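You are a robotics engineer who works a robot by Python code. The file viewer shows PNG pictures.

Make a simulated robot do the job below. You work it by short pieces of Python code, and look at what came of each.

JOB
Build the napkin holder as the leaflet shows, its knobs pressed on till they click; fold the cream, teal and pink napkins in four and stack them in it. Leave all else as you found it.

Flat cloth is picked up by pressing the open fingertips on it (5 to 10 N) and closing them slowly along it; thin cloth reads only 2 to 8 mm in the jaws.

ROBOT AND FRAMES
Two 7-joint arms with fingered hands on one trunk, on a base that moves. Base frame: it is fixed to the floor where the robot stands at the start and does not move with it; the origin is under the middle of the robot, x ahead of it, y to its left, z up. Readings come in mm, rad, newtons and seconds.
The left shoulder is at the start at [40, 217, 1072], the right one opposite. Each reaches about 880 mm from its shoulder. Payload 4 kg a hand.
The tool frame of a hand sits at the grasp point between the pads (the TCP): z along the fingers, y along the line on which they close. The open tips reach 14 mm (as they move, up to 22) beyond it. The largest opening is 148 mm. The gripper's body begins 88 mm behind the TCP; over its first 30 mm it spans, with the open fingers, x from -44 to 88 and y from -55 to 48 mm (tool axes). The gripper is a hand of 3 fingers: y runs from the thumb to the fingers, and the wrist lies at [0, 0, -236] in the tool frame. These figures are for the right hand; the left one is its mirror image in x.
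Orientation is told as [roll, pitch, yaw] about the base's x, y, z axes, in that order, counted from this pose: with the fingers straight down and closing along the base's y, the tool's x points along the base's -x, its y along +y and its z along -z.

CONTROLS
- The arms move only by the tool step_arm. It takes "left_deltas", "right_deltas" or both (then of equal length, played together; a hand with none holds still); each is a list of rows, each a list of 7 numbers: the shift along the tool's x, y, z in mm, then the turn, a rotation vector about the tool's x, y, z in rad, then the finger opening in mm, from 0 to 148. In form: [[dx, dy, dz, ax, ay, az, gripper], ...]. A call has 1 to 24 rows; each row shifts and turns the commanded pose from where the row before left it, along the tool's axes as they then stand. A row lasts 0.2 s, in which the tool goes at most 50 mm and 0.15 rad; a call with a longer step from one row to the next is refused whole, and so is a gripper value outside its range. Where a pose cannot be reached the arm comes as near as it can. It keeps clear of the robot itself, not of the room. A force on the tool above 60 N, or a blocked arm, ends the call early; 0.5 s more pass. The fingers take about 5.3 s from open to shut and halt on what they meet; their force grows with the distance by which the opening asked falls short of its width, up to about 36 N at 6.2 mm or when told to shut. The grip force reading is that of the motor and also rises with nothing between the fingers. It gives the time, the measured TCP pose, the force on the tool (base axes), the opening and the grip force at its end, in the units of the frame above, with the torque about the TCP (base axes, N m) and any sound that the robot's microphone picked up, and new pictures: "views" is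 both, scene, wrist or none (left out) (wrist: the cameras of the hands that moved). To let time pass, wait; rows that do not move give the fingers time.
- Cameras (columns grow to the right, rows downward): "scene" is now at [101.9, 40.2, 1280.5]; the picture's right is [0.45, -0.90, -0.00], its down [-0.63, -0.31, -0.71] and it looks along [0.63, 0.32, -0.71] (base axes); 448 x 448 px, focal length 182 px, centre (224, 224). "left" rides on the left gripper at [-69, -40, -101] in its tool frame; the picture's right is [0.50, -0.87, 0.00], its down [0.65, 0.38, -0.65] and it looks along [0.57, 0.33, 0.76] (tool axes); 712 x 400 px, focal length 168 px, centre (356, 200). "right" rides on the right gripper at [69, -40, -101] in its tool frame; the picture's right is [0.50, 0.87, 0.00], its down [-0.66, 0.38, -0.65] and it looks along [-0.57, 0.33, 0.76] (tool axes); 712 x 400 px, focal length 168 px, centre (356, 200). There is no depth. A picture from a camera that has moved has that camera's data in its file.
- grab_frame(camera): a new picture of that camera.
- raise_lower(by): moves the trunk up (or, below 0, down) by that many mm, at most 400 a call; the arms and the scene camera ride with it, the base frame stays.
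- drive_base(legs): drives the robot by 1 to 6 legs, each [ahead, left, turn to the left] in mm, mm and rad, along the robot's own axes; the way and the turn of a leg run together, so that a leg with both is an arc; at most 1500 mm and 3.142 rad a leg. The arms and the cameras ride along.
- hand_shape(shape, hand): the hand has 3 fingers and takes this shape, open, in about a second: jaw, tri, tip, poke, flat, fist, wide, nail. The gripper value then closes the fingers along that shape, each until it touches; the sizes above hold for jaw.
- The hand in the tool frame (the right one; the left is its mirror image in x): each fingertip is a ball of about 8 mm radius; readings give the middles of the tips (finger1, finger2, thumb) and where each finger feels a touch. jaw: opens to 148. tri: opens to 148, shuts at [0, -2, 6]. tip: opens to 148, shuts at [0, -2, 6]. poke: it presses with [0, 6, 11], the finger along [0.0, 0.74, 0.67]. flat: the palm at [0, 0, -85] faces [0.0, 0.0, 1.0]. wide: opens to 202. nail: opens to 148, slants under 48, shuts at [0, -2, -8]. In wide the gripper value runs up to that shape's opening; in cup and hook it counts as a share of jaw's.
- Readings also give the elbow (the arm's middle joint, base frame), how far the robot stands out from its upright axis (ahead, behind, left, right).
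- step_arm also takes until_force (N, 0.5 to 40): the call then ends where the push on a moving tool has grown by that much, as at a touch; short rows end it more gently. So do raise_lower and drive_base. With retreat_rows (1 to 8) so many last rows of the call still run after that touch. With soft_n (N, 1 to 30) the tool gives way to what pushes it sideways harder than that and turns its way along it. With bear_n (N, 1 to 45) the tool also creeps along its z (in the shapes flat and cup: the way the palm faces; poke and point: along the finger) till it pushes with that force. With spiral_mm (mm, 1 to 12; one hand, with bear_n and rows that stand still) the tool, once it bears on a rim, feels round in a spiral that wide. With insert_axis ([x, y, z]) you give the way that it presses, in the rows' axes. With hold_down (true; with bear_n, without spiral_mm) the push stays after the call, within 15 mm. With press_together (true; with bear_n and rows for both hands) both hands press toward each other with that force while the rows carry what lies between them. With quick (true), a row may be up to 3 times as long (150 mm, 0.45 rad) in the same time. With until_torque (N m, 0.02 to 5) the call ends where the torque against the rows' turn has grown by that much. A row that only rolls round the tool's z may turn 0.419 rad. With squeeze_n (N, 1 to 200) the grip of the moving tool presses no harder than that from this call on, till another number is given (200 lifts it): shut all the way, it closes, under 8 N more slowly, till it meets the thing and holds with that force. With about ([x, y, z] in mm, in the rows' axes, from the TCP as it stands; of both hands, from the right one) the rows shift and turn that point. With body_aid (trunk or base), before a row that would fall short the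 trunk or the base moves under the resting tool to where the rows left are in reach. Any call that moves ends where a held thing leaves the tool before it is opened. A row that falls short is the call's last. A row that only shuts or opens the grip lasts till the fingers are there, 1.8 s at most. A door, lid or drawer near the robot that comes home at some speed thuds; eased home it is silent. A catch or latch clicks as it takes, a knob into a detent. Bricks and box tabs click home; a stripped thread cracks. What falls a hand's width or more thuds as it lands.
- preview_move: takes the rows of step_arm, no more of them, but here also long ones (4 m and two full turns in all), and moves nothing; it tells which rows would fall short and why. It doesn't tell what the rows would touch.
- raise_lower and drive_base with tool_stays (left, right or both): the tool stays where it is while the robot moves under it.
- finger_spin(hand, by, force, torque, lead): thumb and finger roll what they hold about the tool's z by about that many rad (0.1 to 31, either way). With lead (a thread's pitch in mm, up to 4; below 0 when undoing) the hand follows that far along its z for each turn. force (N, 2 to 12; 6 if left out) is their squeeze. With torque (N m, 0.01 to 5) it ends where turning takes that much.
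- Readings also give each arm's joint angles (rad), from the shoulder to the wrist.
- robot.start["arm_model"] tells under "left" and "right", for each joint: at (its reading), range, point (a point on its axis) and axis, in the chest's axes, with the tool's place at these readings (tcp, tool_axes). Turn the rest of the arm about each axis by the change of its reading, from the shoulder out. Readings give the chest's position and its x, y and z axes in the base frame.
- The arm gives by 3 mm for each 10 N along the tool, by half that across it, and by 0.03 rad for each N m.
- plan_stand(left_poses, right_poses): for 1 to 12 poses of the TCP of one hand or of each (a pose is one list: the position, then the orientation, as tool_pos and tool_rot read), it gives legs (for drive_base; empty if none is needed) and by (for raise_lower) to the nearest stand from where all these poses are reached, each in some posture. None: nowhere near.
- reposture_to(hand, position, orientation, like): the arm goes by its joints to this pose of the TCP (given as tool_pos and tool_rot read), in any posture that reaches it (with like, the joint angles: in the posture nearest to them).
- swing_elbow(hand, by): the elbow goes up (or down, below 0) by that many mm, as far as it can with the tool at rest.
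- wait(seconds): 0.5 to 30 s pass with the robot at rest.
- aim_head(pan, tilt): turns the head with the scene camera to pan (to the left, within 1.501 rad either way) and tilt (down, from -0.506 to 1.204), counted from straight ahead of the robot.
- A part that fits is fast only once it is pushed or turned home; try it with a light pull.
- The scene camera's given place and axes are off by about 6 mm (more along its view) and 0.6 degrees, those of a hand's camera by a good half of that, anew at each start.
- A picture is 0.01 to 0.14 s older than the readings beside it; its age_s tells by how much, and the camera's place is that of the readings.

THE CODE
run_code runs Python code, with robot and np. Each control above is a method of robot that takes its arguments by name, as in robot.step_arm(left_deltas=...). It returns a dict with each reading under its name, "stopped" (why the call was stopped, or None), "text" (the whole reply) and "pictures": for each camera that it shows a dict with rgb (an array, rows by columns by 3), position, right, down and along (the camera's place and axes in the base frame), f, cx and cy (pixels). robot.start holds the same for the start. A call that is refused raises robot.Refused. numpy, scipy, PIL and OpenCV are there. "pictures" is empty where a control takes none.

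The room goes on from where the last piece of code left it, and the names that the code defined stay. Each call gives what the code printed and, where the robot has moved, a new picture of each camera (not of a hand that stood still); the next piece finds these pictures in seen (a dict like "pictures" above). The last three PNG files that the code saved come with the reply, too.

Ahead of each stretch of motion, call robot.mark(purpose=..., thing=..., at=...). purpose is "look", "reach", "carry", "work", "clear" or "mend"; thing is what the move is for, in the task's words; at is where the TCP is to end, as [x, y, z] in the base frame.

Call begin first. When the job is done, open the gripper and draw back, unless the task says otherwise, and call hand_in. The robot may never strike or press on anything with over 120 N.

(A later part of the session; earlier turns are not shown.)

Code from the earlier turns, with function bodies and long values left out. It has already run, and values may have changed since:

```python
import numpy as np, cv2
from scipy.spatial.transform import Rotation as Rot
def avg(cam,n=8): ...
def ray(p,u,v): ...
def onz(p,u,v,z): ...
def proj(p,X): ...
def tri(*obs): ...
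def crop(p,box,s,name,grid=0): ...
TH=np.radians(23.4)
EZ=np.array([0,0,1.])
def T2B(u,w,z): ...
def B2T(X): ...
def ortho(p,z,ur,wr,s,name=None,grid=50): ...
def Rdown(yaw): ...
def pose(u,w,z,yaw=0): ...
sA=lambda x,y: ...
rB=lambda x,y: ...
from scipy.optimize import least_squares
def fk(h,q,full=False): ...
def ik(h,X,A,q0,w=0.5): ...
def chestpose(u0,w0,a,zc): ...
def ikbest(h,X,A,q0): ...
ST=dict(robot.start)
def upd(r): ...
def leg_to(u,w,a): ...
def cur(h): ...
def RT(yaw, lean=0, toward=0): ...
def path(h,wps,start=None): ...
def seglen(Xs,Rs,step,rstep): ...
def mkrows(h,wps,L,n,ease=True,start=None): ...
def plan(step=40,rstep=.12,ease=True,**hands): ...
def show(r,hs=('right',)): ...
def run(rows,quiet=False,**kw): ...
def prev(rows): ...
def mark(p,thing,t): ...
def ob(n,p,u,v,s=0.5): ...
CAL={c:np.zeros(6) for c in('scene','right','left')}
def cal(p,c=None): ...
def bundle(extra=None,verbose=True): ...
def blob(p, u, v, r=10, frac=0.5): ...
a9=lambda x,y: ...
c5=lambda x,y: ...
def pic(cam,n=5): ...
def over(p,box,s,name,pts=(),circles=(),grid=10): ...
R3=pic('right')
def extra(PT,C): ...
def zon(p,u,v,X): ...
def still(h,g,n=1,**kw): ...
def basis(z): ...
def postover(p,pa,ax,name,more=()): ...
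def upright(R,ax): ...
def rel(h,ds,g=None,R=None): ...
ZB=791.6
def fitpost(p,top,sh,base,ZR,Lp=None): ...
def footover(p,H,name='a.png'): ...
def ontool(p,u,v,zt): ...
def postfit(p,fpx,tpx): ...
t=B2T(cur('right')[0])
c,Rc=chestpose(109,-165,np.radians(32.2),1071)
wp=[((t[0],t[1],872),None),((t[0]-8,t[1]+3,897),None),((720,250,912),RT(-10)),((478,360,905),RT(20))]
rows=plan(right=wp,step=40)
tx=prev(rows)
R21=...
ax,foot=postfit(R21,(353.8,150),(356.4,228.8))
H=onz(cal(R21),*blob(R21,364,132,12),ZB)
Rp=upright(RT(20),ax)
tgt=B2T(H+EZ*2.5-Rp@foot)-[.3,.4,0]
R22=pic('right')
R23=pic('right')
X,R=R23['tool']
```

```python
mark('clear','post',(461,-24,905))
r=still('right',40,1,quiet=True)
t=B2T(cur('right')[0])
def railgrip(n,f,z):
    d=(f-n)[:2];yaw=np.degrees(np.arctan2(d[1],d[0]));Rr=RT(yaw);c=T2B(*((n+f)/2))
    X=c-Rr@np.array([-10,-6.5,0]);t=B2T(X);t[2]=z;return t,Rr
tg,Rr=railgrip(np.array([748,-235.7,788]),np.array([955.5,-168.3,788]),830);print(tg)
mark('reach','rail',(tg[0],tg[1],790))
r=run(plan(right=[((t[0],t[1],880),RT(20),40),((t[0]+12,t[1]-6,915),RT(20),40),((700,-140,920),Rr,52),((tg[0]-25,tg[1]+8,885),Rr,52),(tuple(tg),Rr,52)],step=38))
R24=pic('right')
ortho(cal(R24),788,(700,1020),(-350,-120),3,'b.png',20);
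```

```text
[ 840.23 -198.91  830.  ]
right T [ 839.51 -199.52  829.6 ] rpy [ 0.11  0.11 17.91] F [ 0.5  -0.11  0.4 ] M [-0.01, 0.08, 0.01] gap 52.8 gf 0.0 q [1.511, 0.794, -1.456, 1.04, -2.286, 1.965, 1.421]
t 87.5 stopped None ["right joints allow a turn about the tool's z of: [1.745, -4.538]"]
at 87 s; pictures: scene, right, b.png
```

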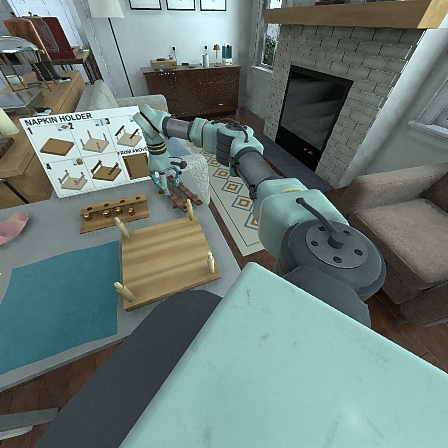

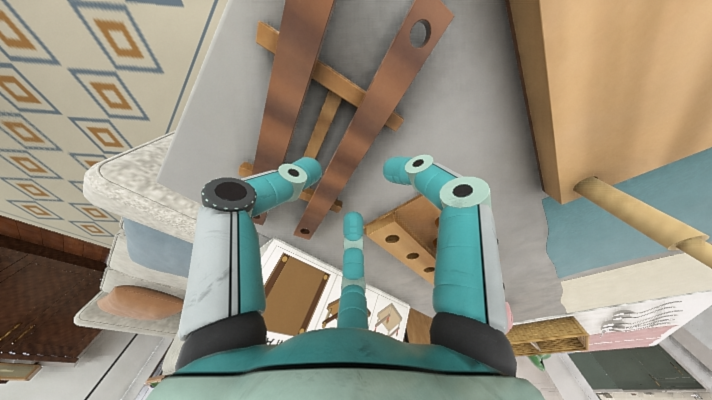

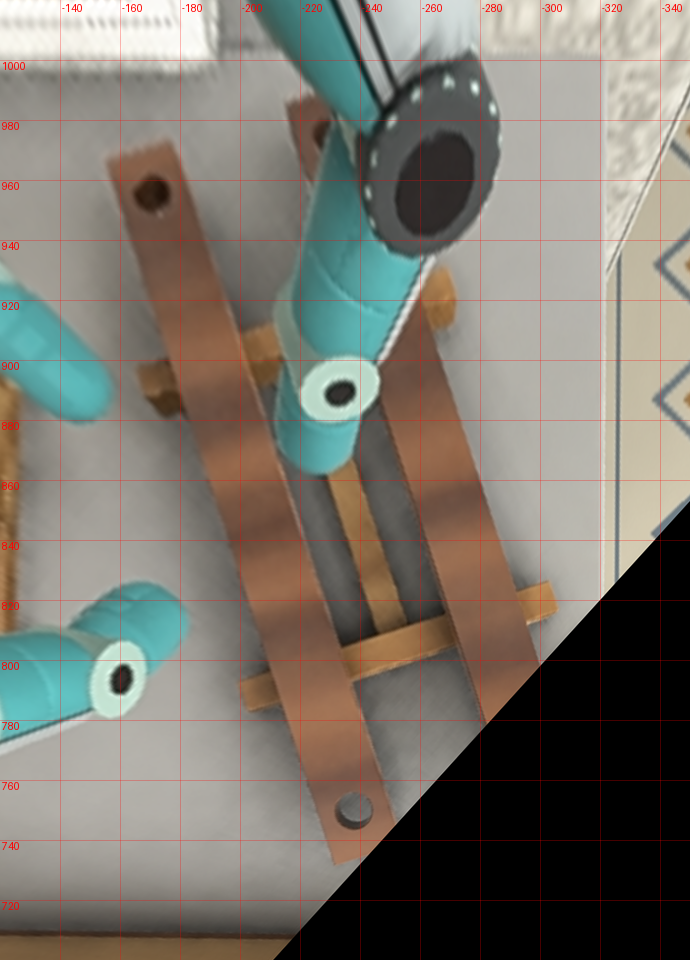

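```python
X3,R3_=R3['tool'];tips=[X3+R3_@np.array(t) for t in [[24.6, 14.0, 6.2], [-24.4, 13.2, 6.3], [0.1, -28.7, 5.1]]]
TIPOBS=[(R3,tips[2],317.3,172.3,1.5,1.5),(R3,tips[1],353,215,0.6,2.5),(R3,tips[0],387.5,171.5,1.5,1.5)]
old=CAL['right'].copy();PT=bundle(extra,False);print(old[:3],np.degrees(old[3:]),CAL['right'][:3],np.degrees(CAL['right'][3:]));print({n:B2T(PT[n]) for n in('hFL','p1','tealFR','rAn')})
crop(R24,(395,5,450,60),14,'a.png',5);crop(R24,(285,210,325,250),16,'b.png',5)
```

```text
[ 2.25 -0.32 -0.5 ] [-0.11 -0.15  0.2 ] [ 2.34 -0.66  1.77] [-0.11 -0.16  0.21]
{'hFL': array([682.73, -27.97, 789.72]), 'p1': array([885.43, 106.24, 880.65]), 'tealFR': array([701.67,  14.75, 762.74]), 'rAn': array([ 749.61, -236.46,  784.17])}
at 87 s; pictures: a.png, b.png
```

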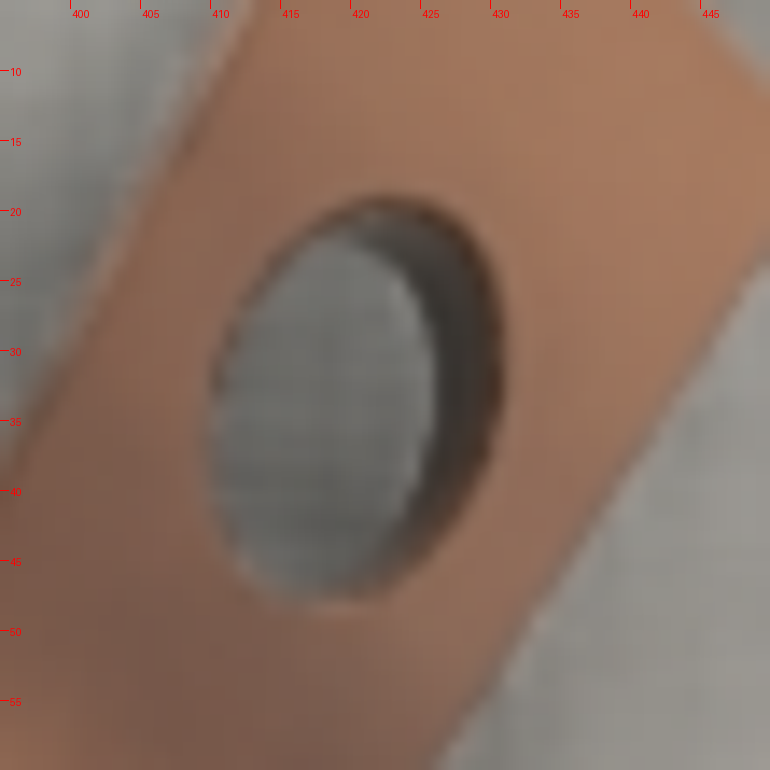

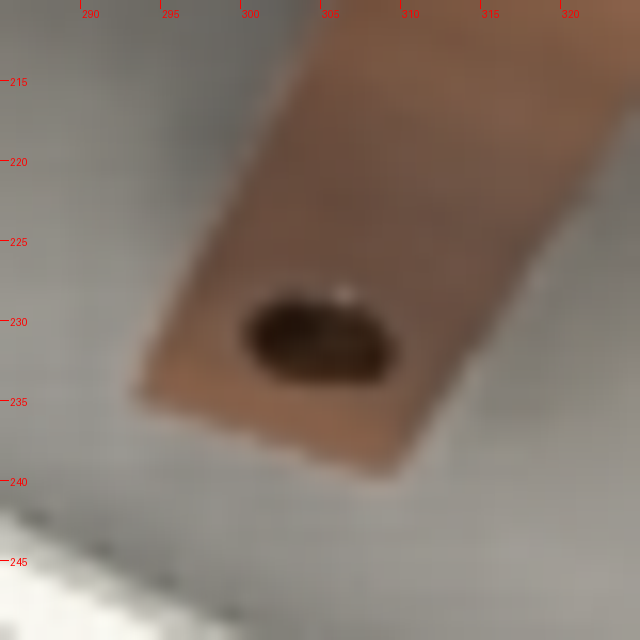

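```python
q=cal(R24)
for z in (783,784,785,786): print(z,np.linalg.norm(onz(q,420.3,33.2,z)-onz(q,305,231.2,z)))
ZRAIL=784.3;ZB=789.7
n=B2T(onz(q,420.3,33.2,ZRAIL));f=B2T(onz(q,305,231.2,ZRAIL));print(n,f)
tg,Rr=railgrip(n,f,786.5);print(tg)
r=run(plan(right=[((tg[0],tg[1],812),Rr,52),(tuple(tg),Rr,52)],step=12),until_force=6)
if not r['stopped']:
    r=still('right',0,1);print(ST['right_fingertips'])
R25=pic('right')
```

```text
783 220.62822993467776
784 219.10801510214148
785 217.5878002696052
786 216.06758543706894
[ 749.79 -237.2   784.3 ] [ 957.6  -169.23  784.3 ]
[ 842.17 -200.15  786.5 ]
right T [ 841.96 -200.14  786.6 ] rpy [ 0.11  0.11 17.91] F [0.15 0.59 0.3 ] M [-0.11, -0.01, 0.02] gap 52.8 gf 0.2 q [1.422, 0.78, -1.428, 1.007, -2.274, 1.873, 1.447]
t 89.7 stopped None ["right joints allow a turn about the tool's z of: [1.745, -4.538]"]
right T [ 842.01 -200.28  786.6 ] rpy [ 0.11  0.11 17.91] F [-0.64  0.28 -0.2 ] M [0.01, -0.14, 0.02] gap 30.1 gf 35.8 q [1.422, 0.78, -1.428, 1.009, -2.276, 1.873, 1.447]
t 91.9 stopped None ['left_mean force: [1.06, -0.22, 1.25]', 'right_mean force: [-0.49, 0.06, 0.14]', 'right_touch: [-, -, [0.3, -19.8, 3.6]]', "right joints allow a turn about the tool's z of: [1.745, -4.538]"]
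[[3.6, 9.7, 0.3], [-5.1, 9.9, 0.4], [0.1, -23.6, 4.1]]
at 92 s; pictures: scene, right
```

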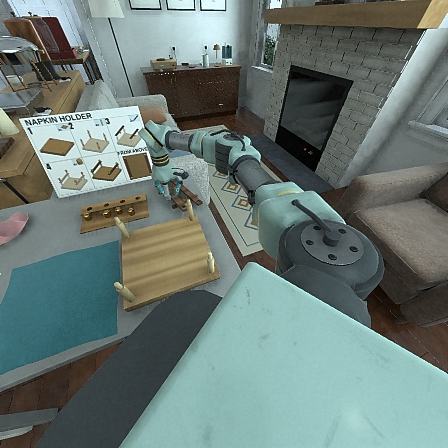

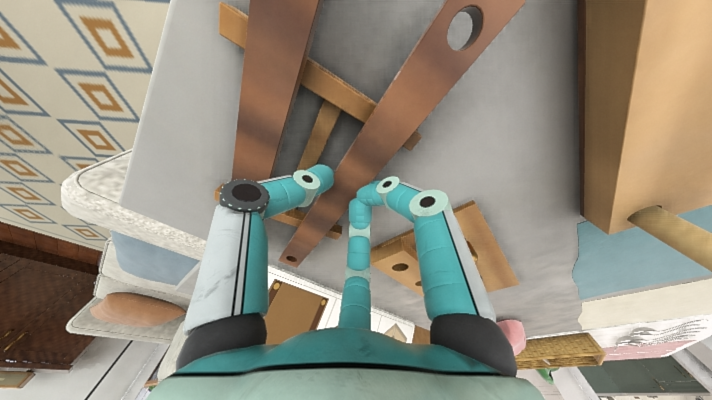

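```python
X,R=R25['tool'];tips=[X+R@np.array(t) for t in ST['right_fingertips']]
over(R25,(270,120,430,280),7,'a.png',pts=tips,circles=[(T2B(*f),6)])
over(R25,(400,0,540,100),7,'b.png',circles=[(T2B(*n),6)])
r=upd(robot.wait(seconds=0.5)) if False else None
print(ST['right_touch'])
```

```text
[None, None, [0.3, -19.8, 3.6]]
at 92 s; pictures: a.png, b.png
```

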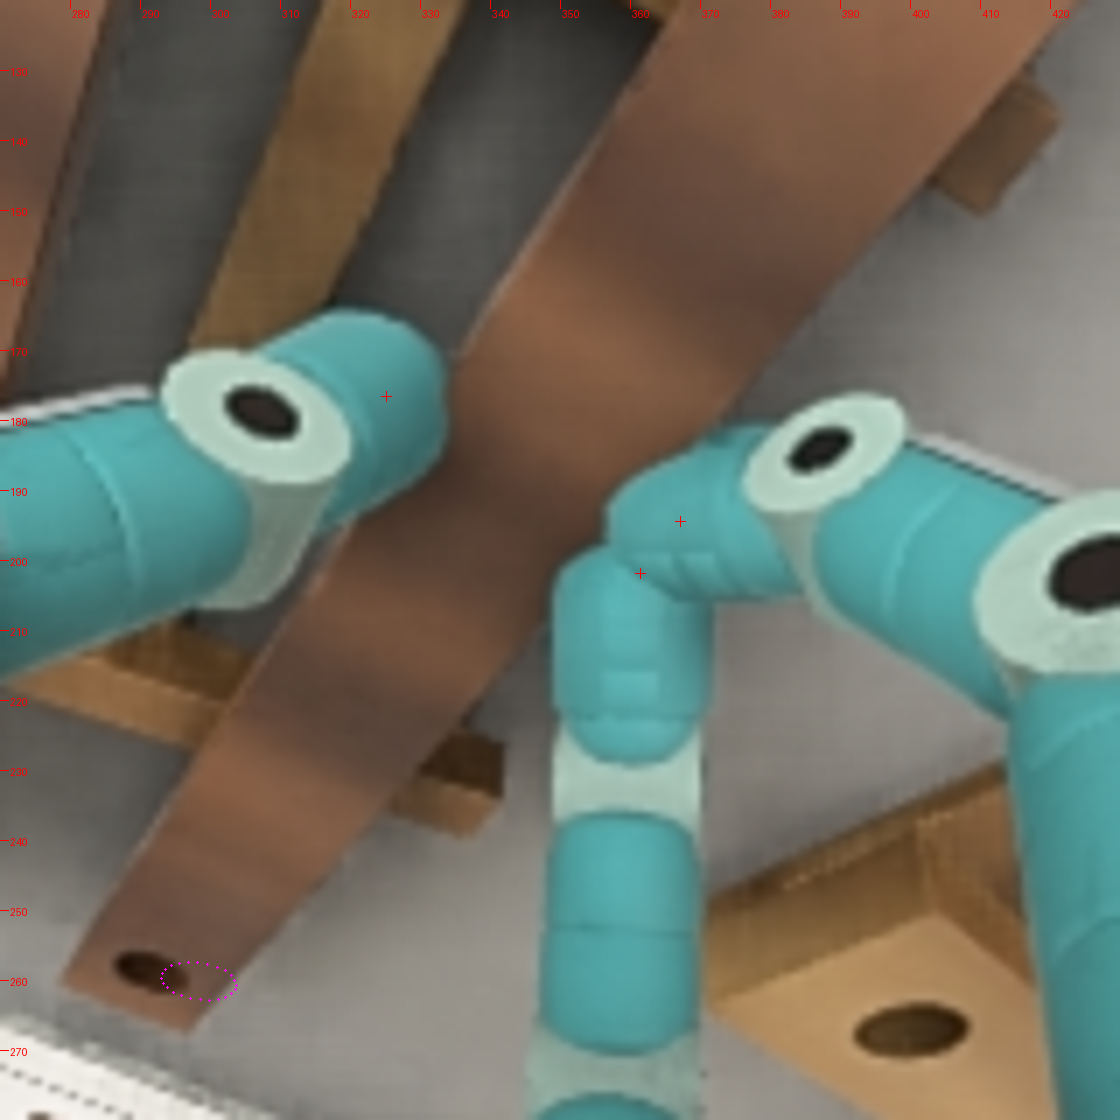

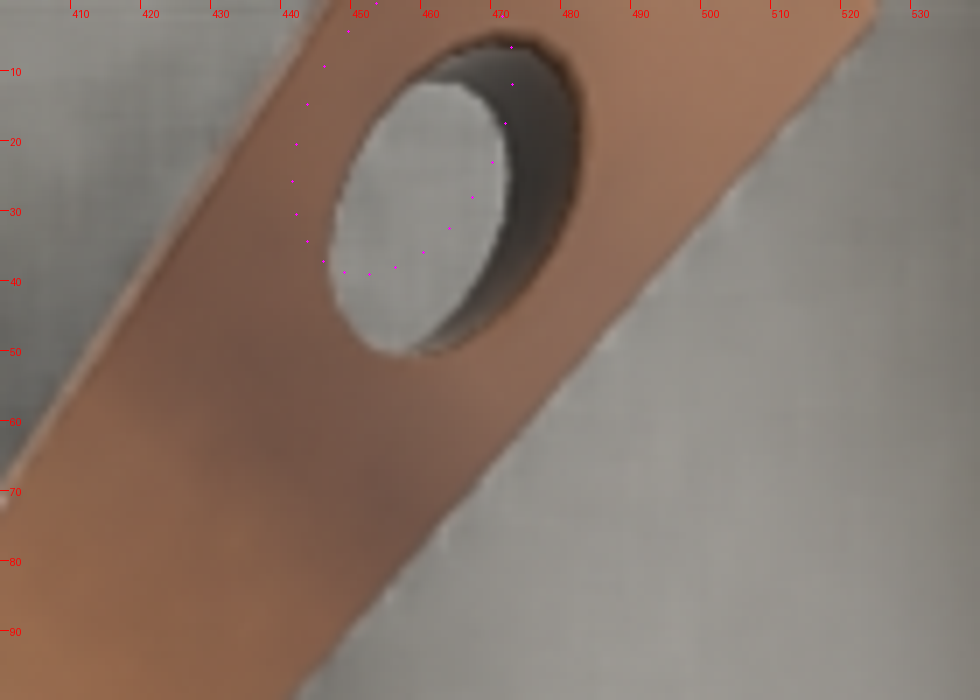

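```python
mark('carry','rail',(560,-18,872))
r=run(rel('right',[(0,0,6),(0,0,10),(0,0,14)]),views='wrist')
R26=pic('right');print(ST['right_fingertips'])
over(R26,(270,120,430,280),7,'a.png')
over(R26,(400,0,540,100),7,'b.png')
```

```text
right T [ 842.5  -200.16  816.3 ] rpy [ 0.11  0.11 17.91] F [ 0.02 -0.45 -1.4 ] M [0.08, 0.04, -0.02] gap 29.8 gf 35.9 q [1.485, 0.787, -1.449, 1.016, -2.279, 1.934, 1.422]
t 92.9 stopped None ['right_touch: [-, -, [0.5, -19.8, 4.2]]', "right joints allow a turn about the tool's z of: [1.745, -4.538]"]
[[3.6, 9.7, 0.3], [-5.1, 9.9, 0.4], [-0.7, -24.0, 4.8]]
at 93 s; pictures: scene, right, a.png, b.png
```

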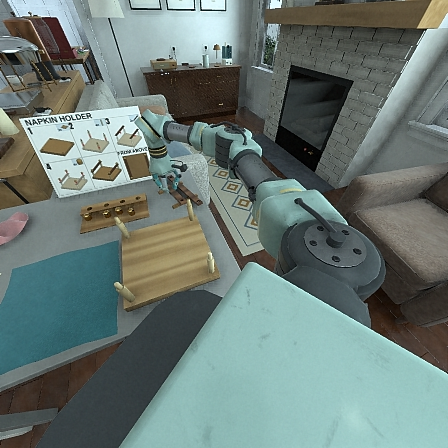

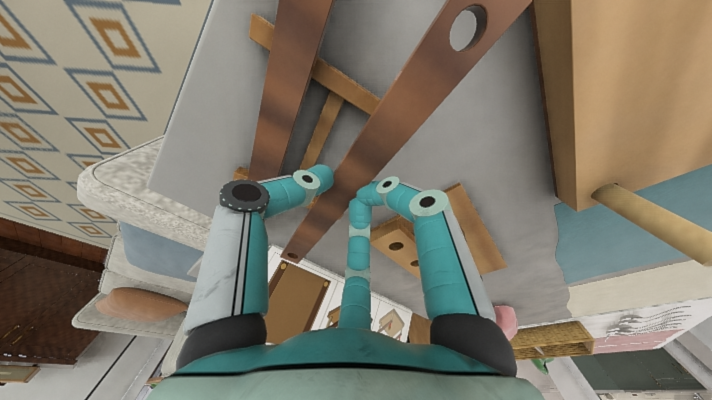

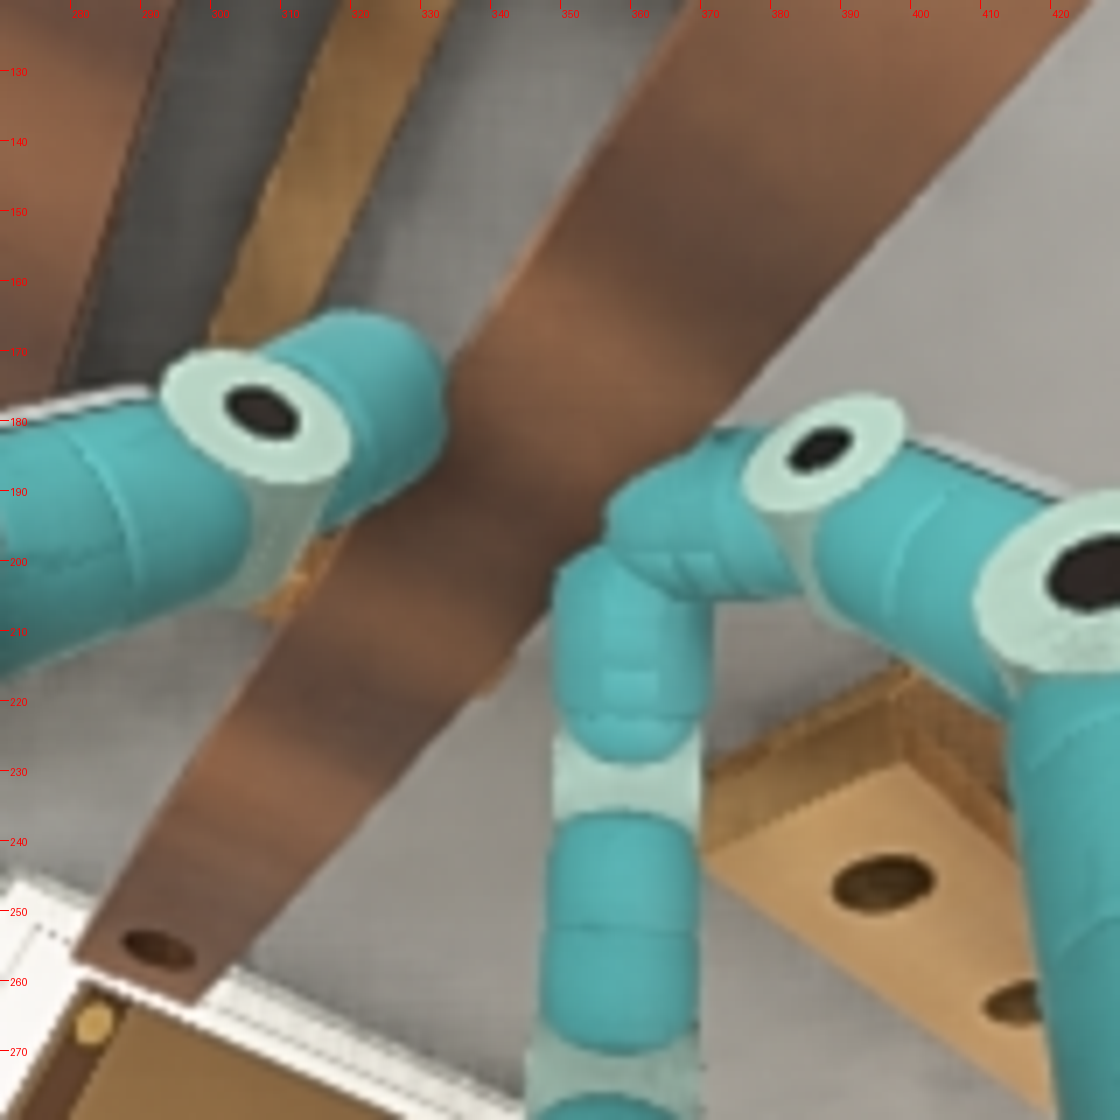

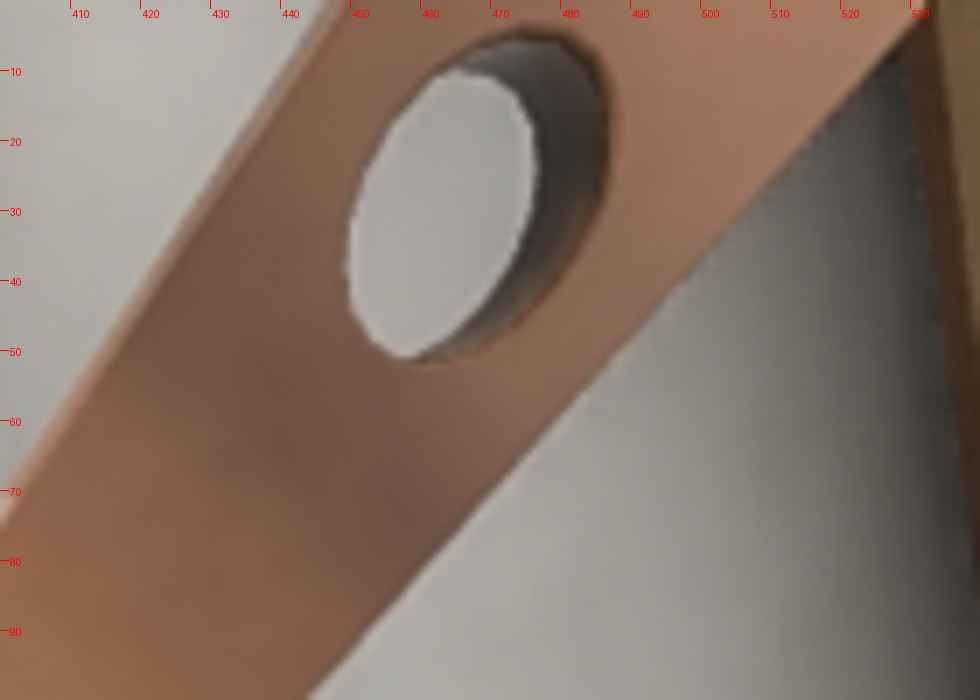

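```python
from scipy.ndimage import map_coordinates
def rail_edges(par,campos):
    # par: pose(6, in tool frame) + rh,W,L,T ; returns sample points (tool frame), tangents, tags
    t=par[:3];Rm=Rot.from_rotvec(par[3:6]).as_matrix();rh,W,L,T=par[6:10]
    c=Rm.T@(campos-t);P=[];D=[]
    for a in np.linspace(0,2*np.pi,24,endpoint=False):
        for x0 in (110,-110):
            P.append([x0+rh*np.cos(a),rh*np.sin(a),0]);D.append([-np.sin(a),np.cos(a),0])
    for x in list(np.linspace(-120,-45,12))+list(np.linspace(25,100,10)):
        P.append([x,W/2,0 if c[1]<W/2 else T]);D.append([1,0,0])
        P.append([x,-W/2,0 if c[1]>-W/2 else T]);D.append([1,0,0])
    for y in (-7,-3,0,3,7): P.append([-L,y,0]);D.append([0,1,0])
    return np.array(P)@Rm.T+t,np.array(D,float)@Rm.T
def toolcam(p):
    X,R=p['tool'];q=cal(p);q=dict(q);q['position']=R.T@(q['position']-X)
    for k in('right','down','along'): q[k]=R.T@q[k]
    return q
def snap(img,uv,nrm,rng):
    s=np.arange(-rng,rng+.01,.2);out=[];wt=[]
    for (u,v),n in zip(uv,nrm):
        if not(2<u<img.shape[1]-3 and 2<v<img.shape[0]-3): out.append((u,v));wt.append(0);continue
        pr=np.array([map_coordinates(img[...,c],[v-.5+s*n[1],u-.5+s*n[0]],order=1) for c in range(3)])
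        g=np.linalg.norm(pr[:,5:]-pr[:,:-5],axis=0);ss=(s[5:]+s[:-5])/2
        k=np.argmax(g);lo,hi=max(k-3,0),min(k+4,len(g));w=np.maximum(g[lo:hi]-.6*g[k],0)
        o=(w@ss[lo:hi])/max(w.sum(),1e-6);out.append((u+o*n[0],v+o*n[1]));wt.append(min(g[k]/25,1))
    return np.array(out),np.array(wt)
def fitrail(p,par,free,prior=None,name=None):
    q=toolcam(p);par=np.array(par,float);img=cv2.GaussianBlur(p['rgb'],(0,0),0.5)
    for rng in (4,3,2,1.6,1.6):
        P,D=rail_edges(par,q['position']);uv=proj(q,P);tn=proj(q,P+.1*D)-uv;tn/=np.linalg.norm(tn,axis=1)[:,None];nr=tn[:,::-1]*[1,-1]
        m,w=snap(img,uv,nr,rng)
        def f(x):
            pp=par.copy();pp[free]=x;P,_=rail_edges(pp,q['position']);r=((proj(q,P)-m)*nr).sum(1)*w/.4
            return np.r_[r,prior(pp) if prior else []]
        r=least_squares(f,par[free],loss='soft_l1',x_scale='jac');par[free]=r.x
    if name:
        X,R=p['tool'];P,_=rail_edges(par,q['position']);over(p,(270,0,540,280),4,name,circles=[(X+R@a,0.01) for a in P])
    return par,np.median(abs(r.fun))
def railinit(p,npx,fpx,zn,zf,dims):
    a=ontool(p,*npx,zn);b=ontool(p,*fpx,zf);x=(a-b)/np.linalg.norm(a-b);y=np.cross([0,0,1],x);y/=np.linalg.norm(y)
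    return np.r_[(a+b)/2,Rot.from_matrix(np.array([x,y,np.cross(x,y)]).T).as_rotvec(),dims]
p0=railinit(R24,(420.3,33.2),(305,231.2),45.5,45.5,[6,24,125,10])
X,R=R24['tool'];up=R.T@EZ
pa24,e=fitrail(R24,p0,list(range(9)),prior=lambda pp:(Rot.from_rotvec(pp[3:6]).as_matrix()[:,:2].T@up)/0.001,name='a.png');print(pa24,e,B2T(X+R@pa24[:3]))
DIM=pa24[6:].copy()
for p,npx,fpx,zf in ((R25,(465,27.5),(291.6,258.7),2.5),(R26,(468.5,27.8),(292.6,255.9),6)):
    pr,e=fitrail(p,railinit(p,npx,fpx,2,zf,DIM),list(range(6)),name='b.png');print(pr[:3],np.degrees(pr[3:6]),e)
```

```text
[-13.33  -7.52  45.77   0.    -0.    -0.     6.38  23.6  125.24  10.  ] 0.45608218916866344 [ 854.38 -202.51  783.79]
[-13.11  -8.52  -0.62] [-4.94  1.91  2.48] 0.4210829796335278
[-13.06  -8.6    0.1 ] [-7.11  3.56  2.69] 0.567196766917924
at 93 s; pictures: a.png, b.png
```

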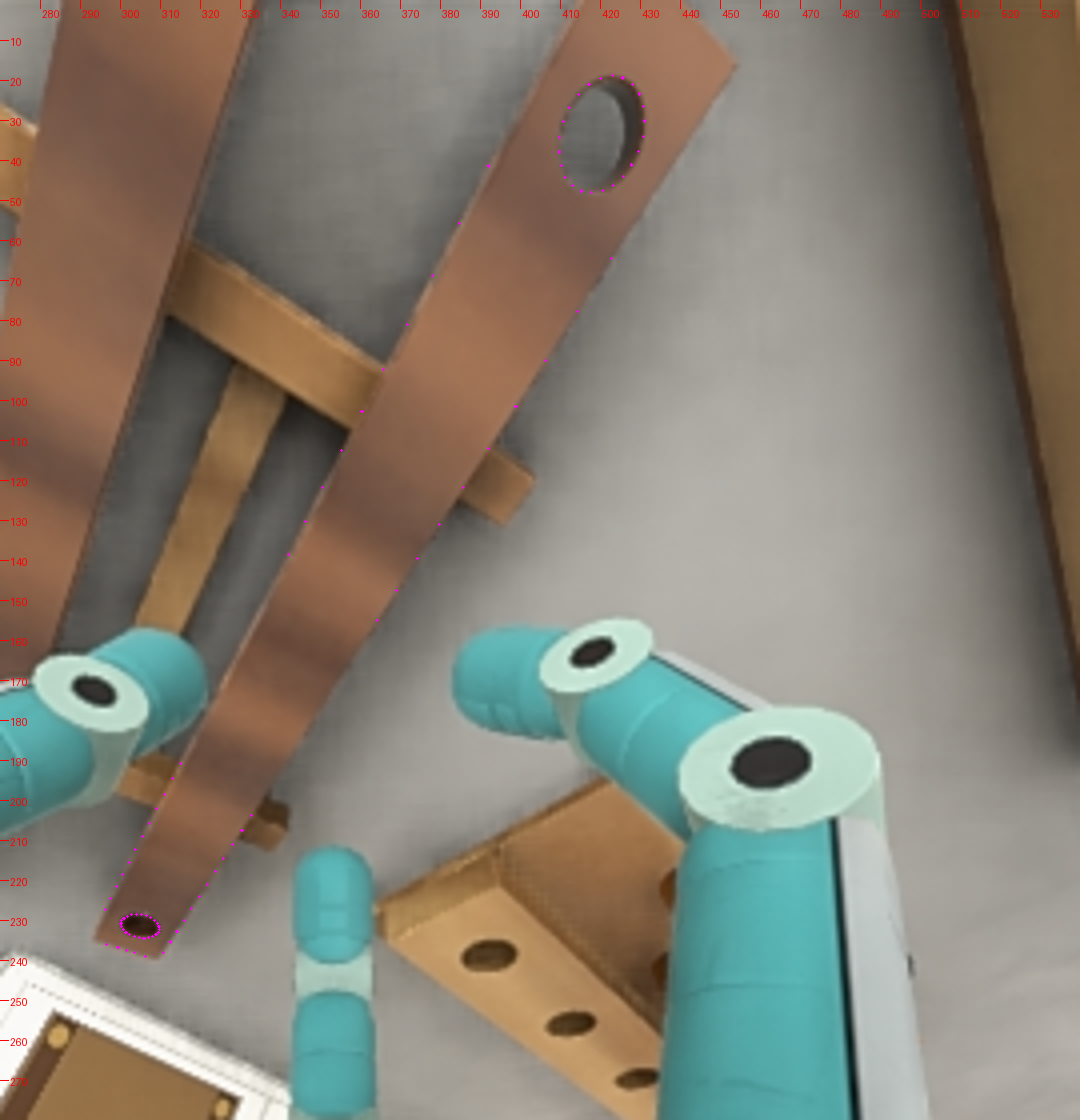

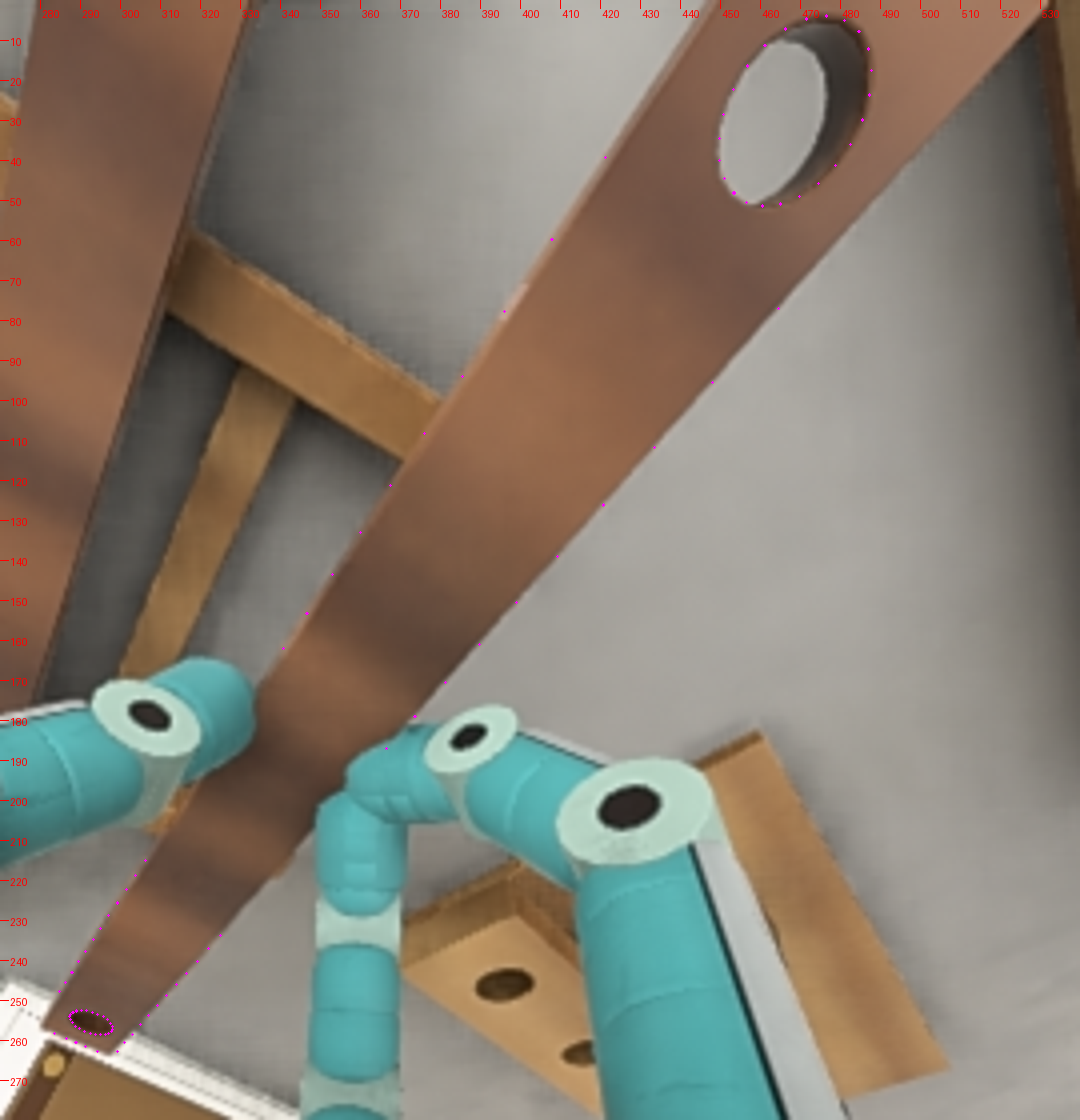

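```python
_re=rail_edges
def rail_edges(par,campos):
    P,D=_re(par,campos);t=par[:3];Rm=Rot.from_rotvec(par[3:6]).as_matrix();rh,W,L,T=par[6:10]
    a=np.radians(np.linspace(60,170,10))
    P2=np.stack([110+rh*np.cos(a),rh*np.sin(a),T+0*a],1);D2=np.stack([-np.sin(a),np.cos(a),0*a],1)
    P2[:,0]=110-rh*np.cos(a);D2[:,0]*=-1
    return np.r_[P,P2@Rm.T+t],np.r_[D,D2@Rm.T]
pa24,e=fitrail(R24,pa24,list(range(10)),prior=lambda pp:(Rot.from_rotvec(pp[3:6]).as_matrix()[:,:2].T@up)/0.001);print(pa24,e)
DIM=pa24[6:].copy();pr[6:]=DIM
pr,e=fitrail(R26,pr,list(range(6)),name='b.png');print(pr[:3],np.degrees(pr[3:6]),e)
def railpose(pr,n,f,ztop):
    d=(f-n)[:2];Rw=RT(np.degrees(np.arctan2(d[1],d[0])));Rt=Rw@Rot.from_rotvec(pr[3:6]).as_matrix().T
    c=(n+f)/2;X=T2B(c[0],c[1],ztop)-Rt@pr[:3];return B2T(X),Rt
nL=np.array([461.3,-23,0]);fL=np.array([680.3,-25.7,0])
tg,Rt=railpose(pr,nL,fL,903);print(tg)
t=B2T(cur('right')[0])
rows=plan(right=[((t[0]-5,t[1]+5,870),None),((t[0]-50,t[1]+40,925),None),((640,-60,930),Rt),(tuple(tg),Rt)],step=35);prev(rows)
```

```text
[-13.35  -7.49  45.8    0.    -0.    -0.     6.38  23.62 125.25   9.88] 0.46240743240595394
[-13.04  -8.52   0.19] [-6.49  3.51  2.68] 0.5965808384332888
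[557.52 -16.36 901.45]
preview 12 rows: every row is in reach
right fingertips at the last pose, as now bent (base frame): [[510.0, 212.0, 897.0], [518.0, 216.0, 899.0], [528.0, 183.0, 898.0]]
at 93 s; pictures: scene, b.png
```

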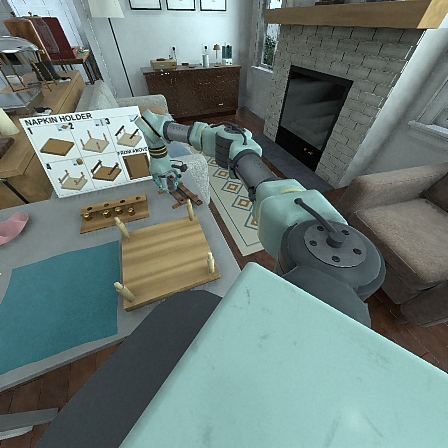

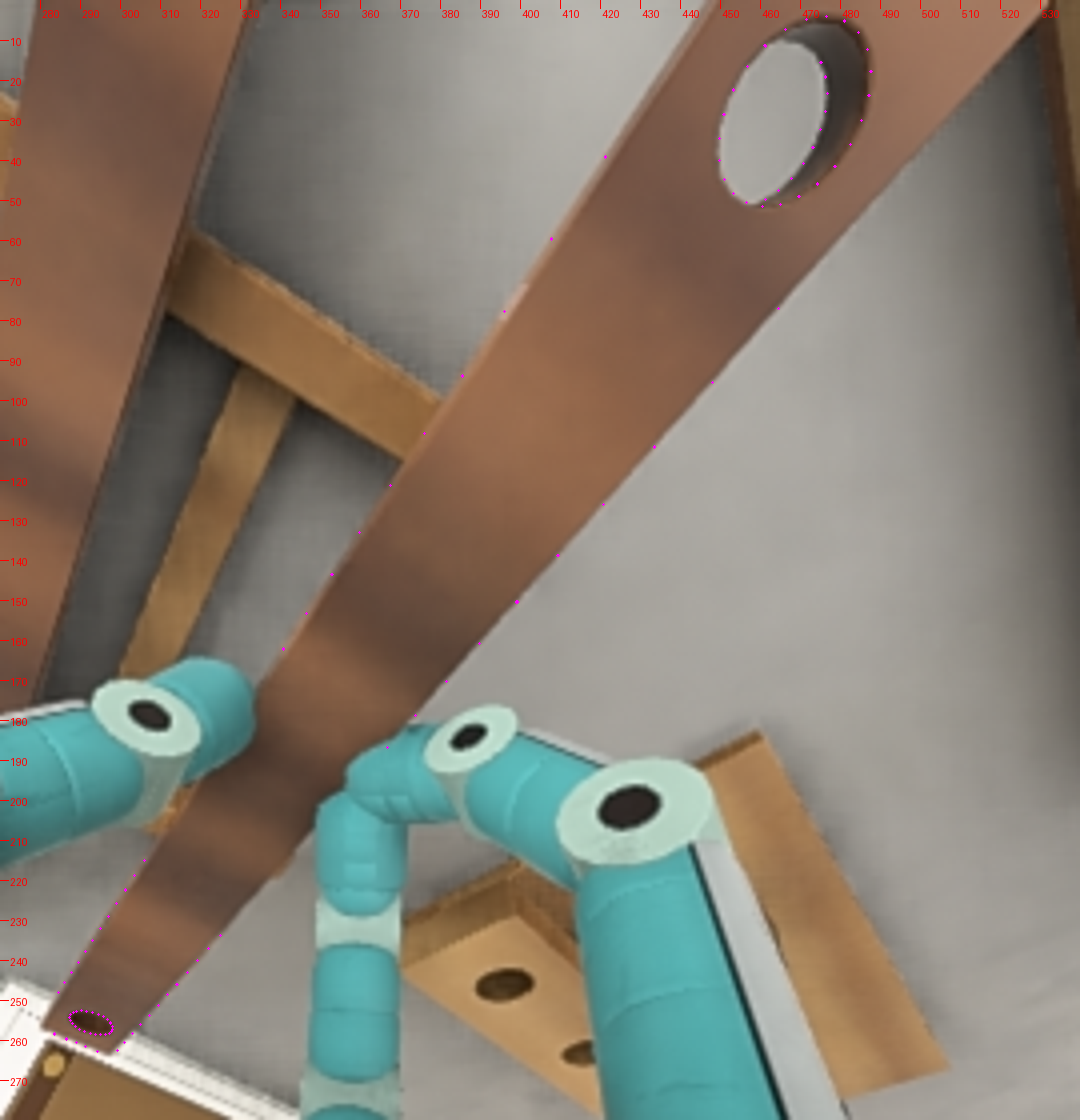

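```python
rows=plan(right=[((t[0]-5,t[1]+5,870),None),((t[0]-50,t[1]+35,925),None),((640,-85,928),Rt),((tg[0],tg[1]-34,906),Rt)],step=35)
r=run(rows)
R27=pic('right')
pr,e=fitrail(R27,pr,list(range(6)));print(pr[:3],np.degrees(pr[3:6]),e)
over(R27,(270,0,540,280),4,'a.png',circles=[(T2B(nL[0],nL[1],878.5),3),(T2B(fL[0],fL[1],878.5),3)])
```

```text
right T [556.59 -51.59 904.6 ] rpy [-6.7  -3.72  2.38] F [ 0.34 -0.47  0.1 ] M [0.08, 0.09, 0.0] gap 29.8 gf 35.7 q [1.587, 0.534, -1.361, 1.965, -2.428, 2.436, 2.597]
t 96.6 stopped None ['right_touch: [-, -, [0.2, -20.6, 4.5]]', "right joints allow a turn about the tool's z of: [0.698, -5.934]"]
[-12.68  -8.07   0.56] [-6.7   3.28  2.63] 0.9001279393892603
at 97 s; pictures: scene, right, a.png
```

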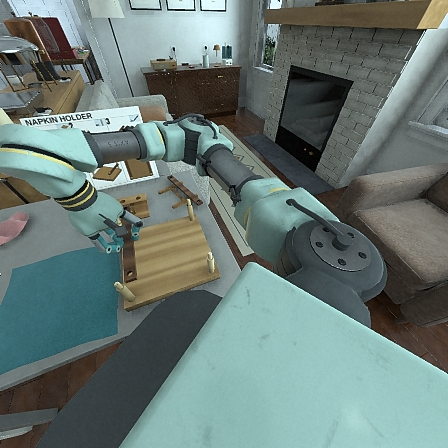

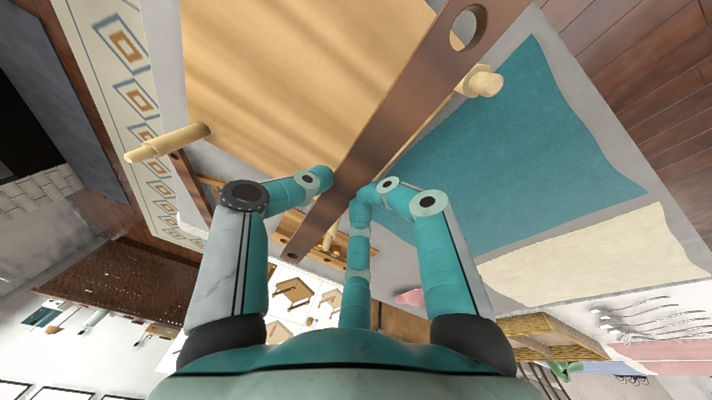

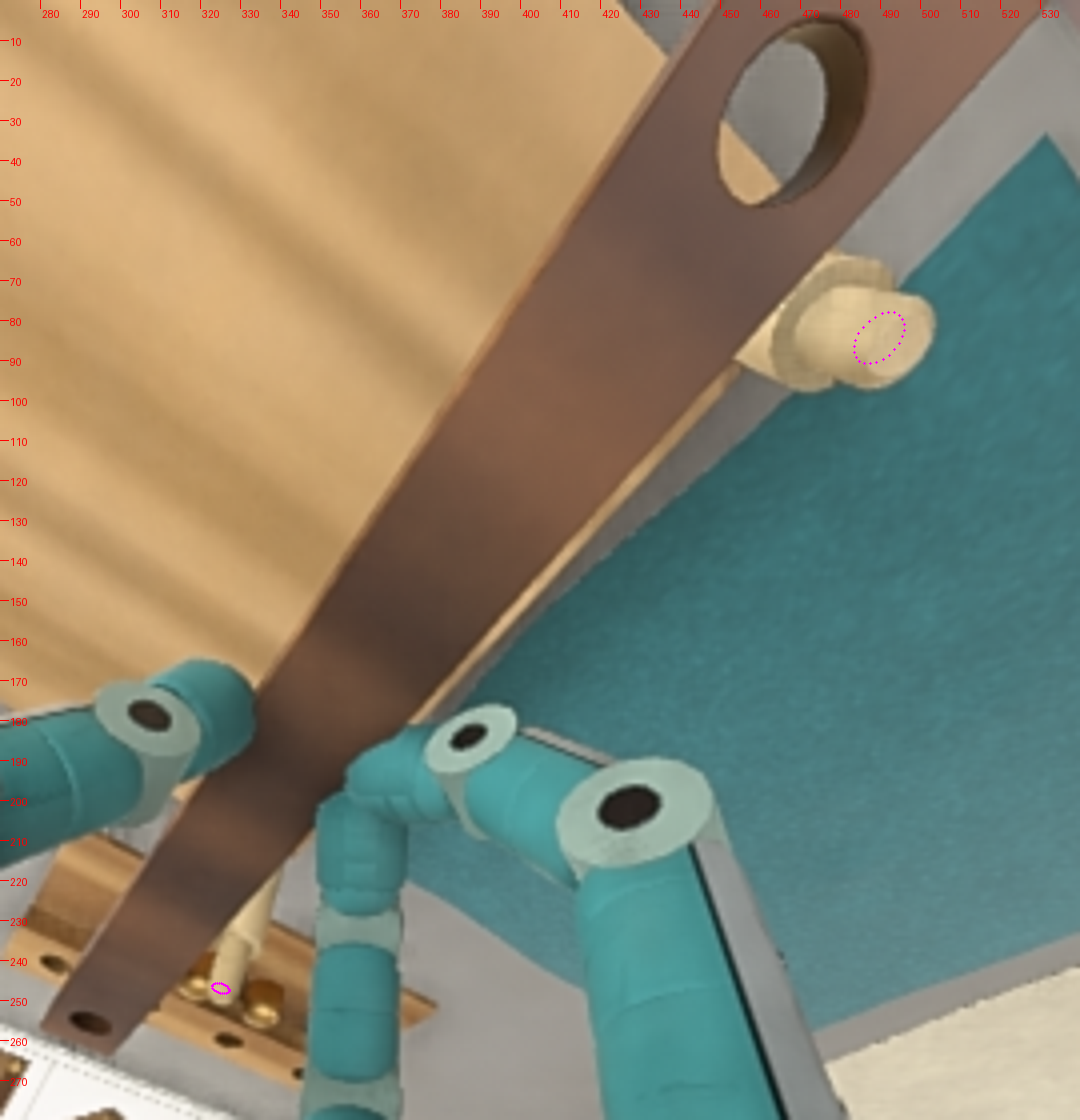

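```python
p=dict(R27);p['rgb']=np.clip((R27['rgb']-140)*2.6+110,0,255)
crop(p,(455,55,515,105),16,'a.png',5);crop(p,(310,225,345,260),22,'b.png',5)
```

```text
at 97 s; pictures: a.png, b.png
```

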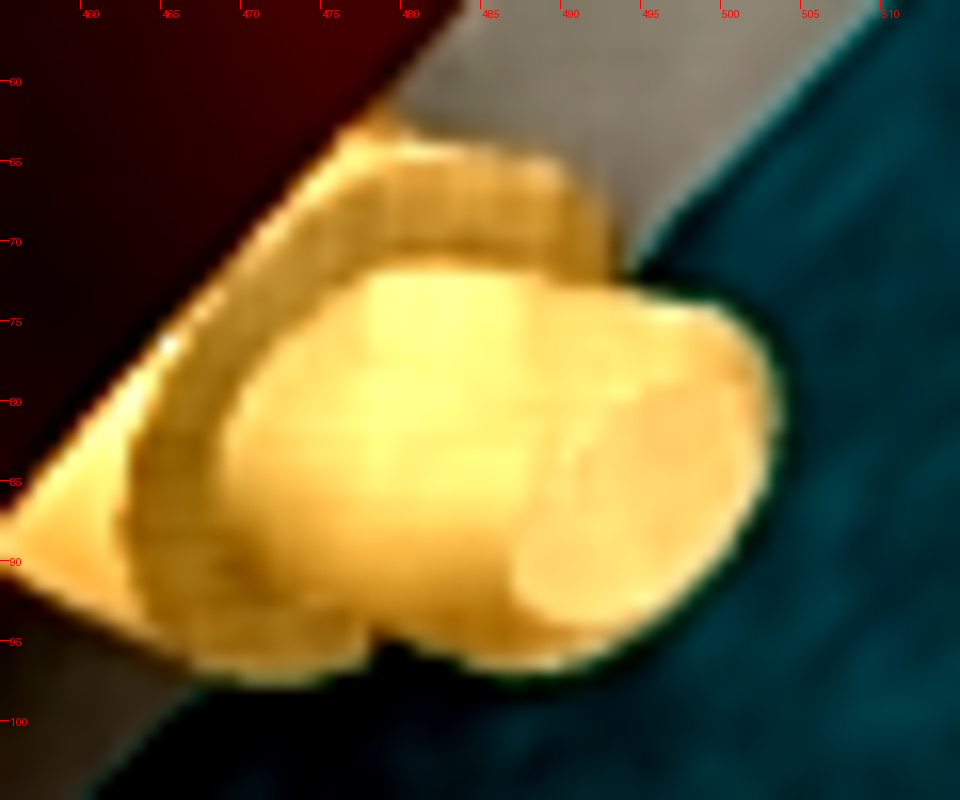

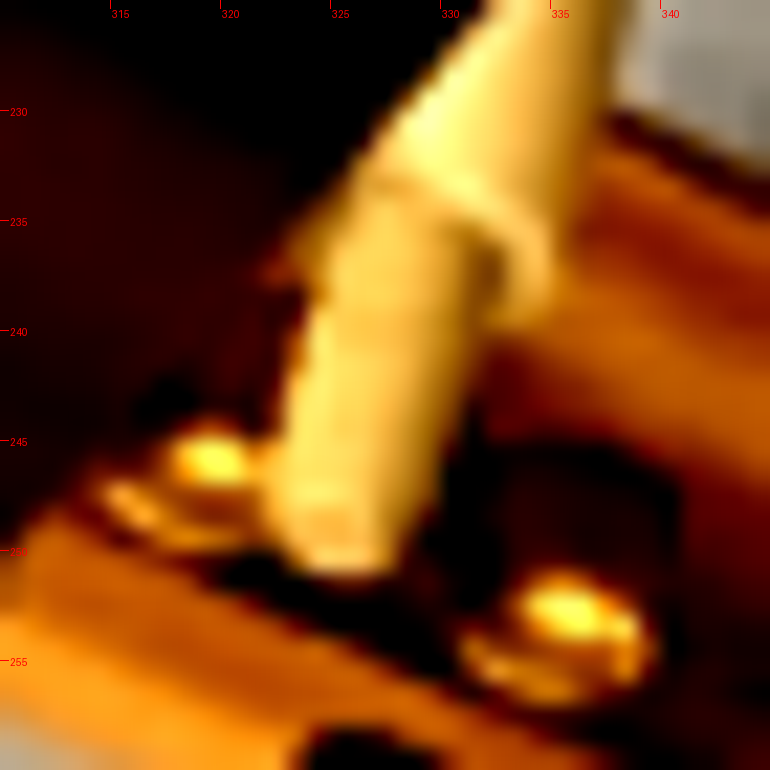

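```python
q=cal(R27)
for z in (878,879,880,881,882):
    a=B2T(onz(q,494.8,86.4,z));b=B2T(onz(q,325.2,249.4,z));print(z,a,b,np.linalg.norm(a-b),B2T(onz(q,477.8,81.3,z-24)),B2T(onz(q,328.3,236.6,z-24)))
print(B2T(onz(cal(R24),0,0,800)))
```

```text
878 [460.27 -19.78 878.  ] [686.17 -23.24 878.  ] 225.91975937611906 [460.16 -19.67 854.  ] [690.21 -23.41 854.  ]
879 [460.45 -20.27 879.  ] [684.52 -23.71 879.  ] 224.09968130099986 [460.31 -20.08 855.  ] [688.81 -23.79 855.  ]
880 [460.63 -20.76 880.  ] [682.88 -24.17 880.  ] 222.27960322588086 [460.46 -20.5  856.  ] [687.4  -24.18 856.  ]
881 [460.8  -21.25 881.  ] [681.24 -24.63 881.  ] 220.45952515076172 [460.61 -20.91 857.  ] [686.   -24.56 857.  ]
882 [460.98 -21.74 882.  ] [679.59 -25.09 882.  ] 218.63944707564266 [460.75 -21.32 858.  ] [684.59 -24.95 858.  ]
[ 901.88 -389.86  800.  ]
at 97 s; pictures: none, as the robot has not moved
```

```python
nL=np.array([460.7,-21.0,880.5]);fL=np.array([681.5,-24.5,880.5])
tg,Rt=railpose(pr,nL,fL,894);print(tg)
r=run(plan(right=[((tg[0],tg[1]-6,898),Rt),(tuple(tg),Rt)],step=12))
R28=pic('right')
pr,e=fitrail(R28,pr,list(range(6)));print(pr[:3],np.degrees(pr[3:6]),e)
def holes(p,pr):
    X,R=p['tool'];Rm=Rot.from_rotvec(pr[3:6]).as_matrix()
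    return [B2T(X+R@(pr[:3]+Rm@[x,0,10])) for x in(110,-110)]
print(holes(R28,pr))
over(R28,(430,0,510,70),12,'a.png',circles=[(T2B(*nL),3.5)]);over(R28,(270,225,330,275),14,'b.png',circles=[(T2B(*fL),3.5)])
```

```text
[558.2  -15.09 892.92]
right T [557.94 -14.47 892.6 ] rpy [-6.7  -3.09  1.92] F [0.  0.  0.1] M [0.03, 0.01, 0.01] gap 29.8 gf 35.7 q [1.567, 0.443, -1.381, 1.845, -2.449, 2.403, 2.595]
t 97.9 stopped None ['right_touch: [-, -, [0.1, -20.1, 3.5]]', "right joints allow a turn about the tool's z of: [0.698, -5.934]"]
[-13.24  -8.41   0.24] [-7.49  3.49  2.65] 0.6268382407358634
[array([461.37, -20.53, 884.54]), array([681.34, -23.99, 883.57])]
at 98 s; pictures: scene, right, a.png, b.png
```

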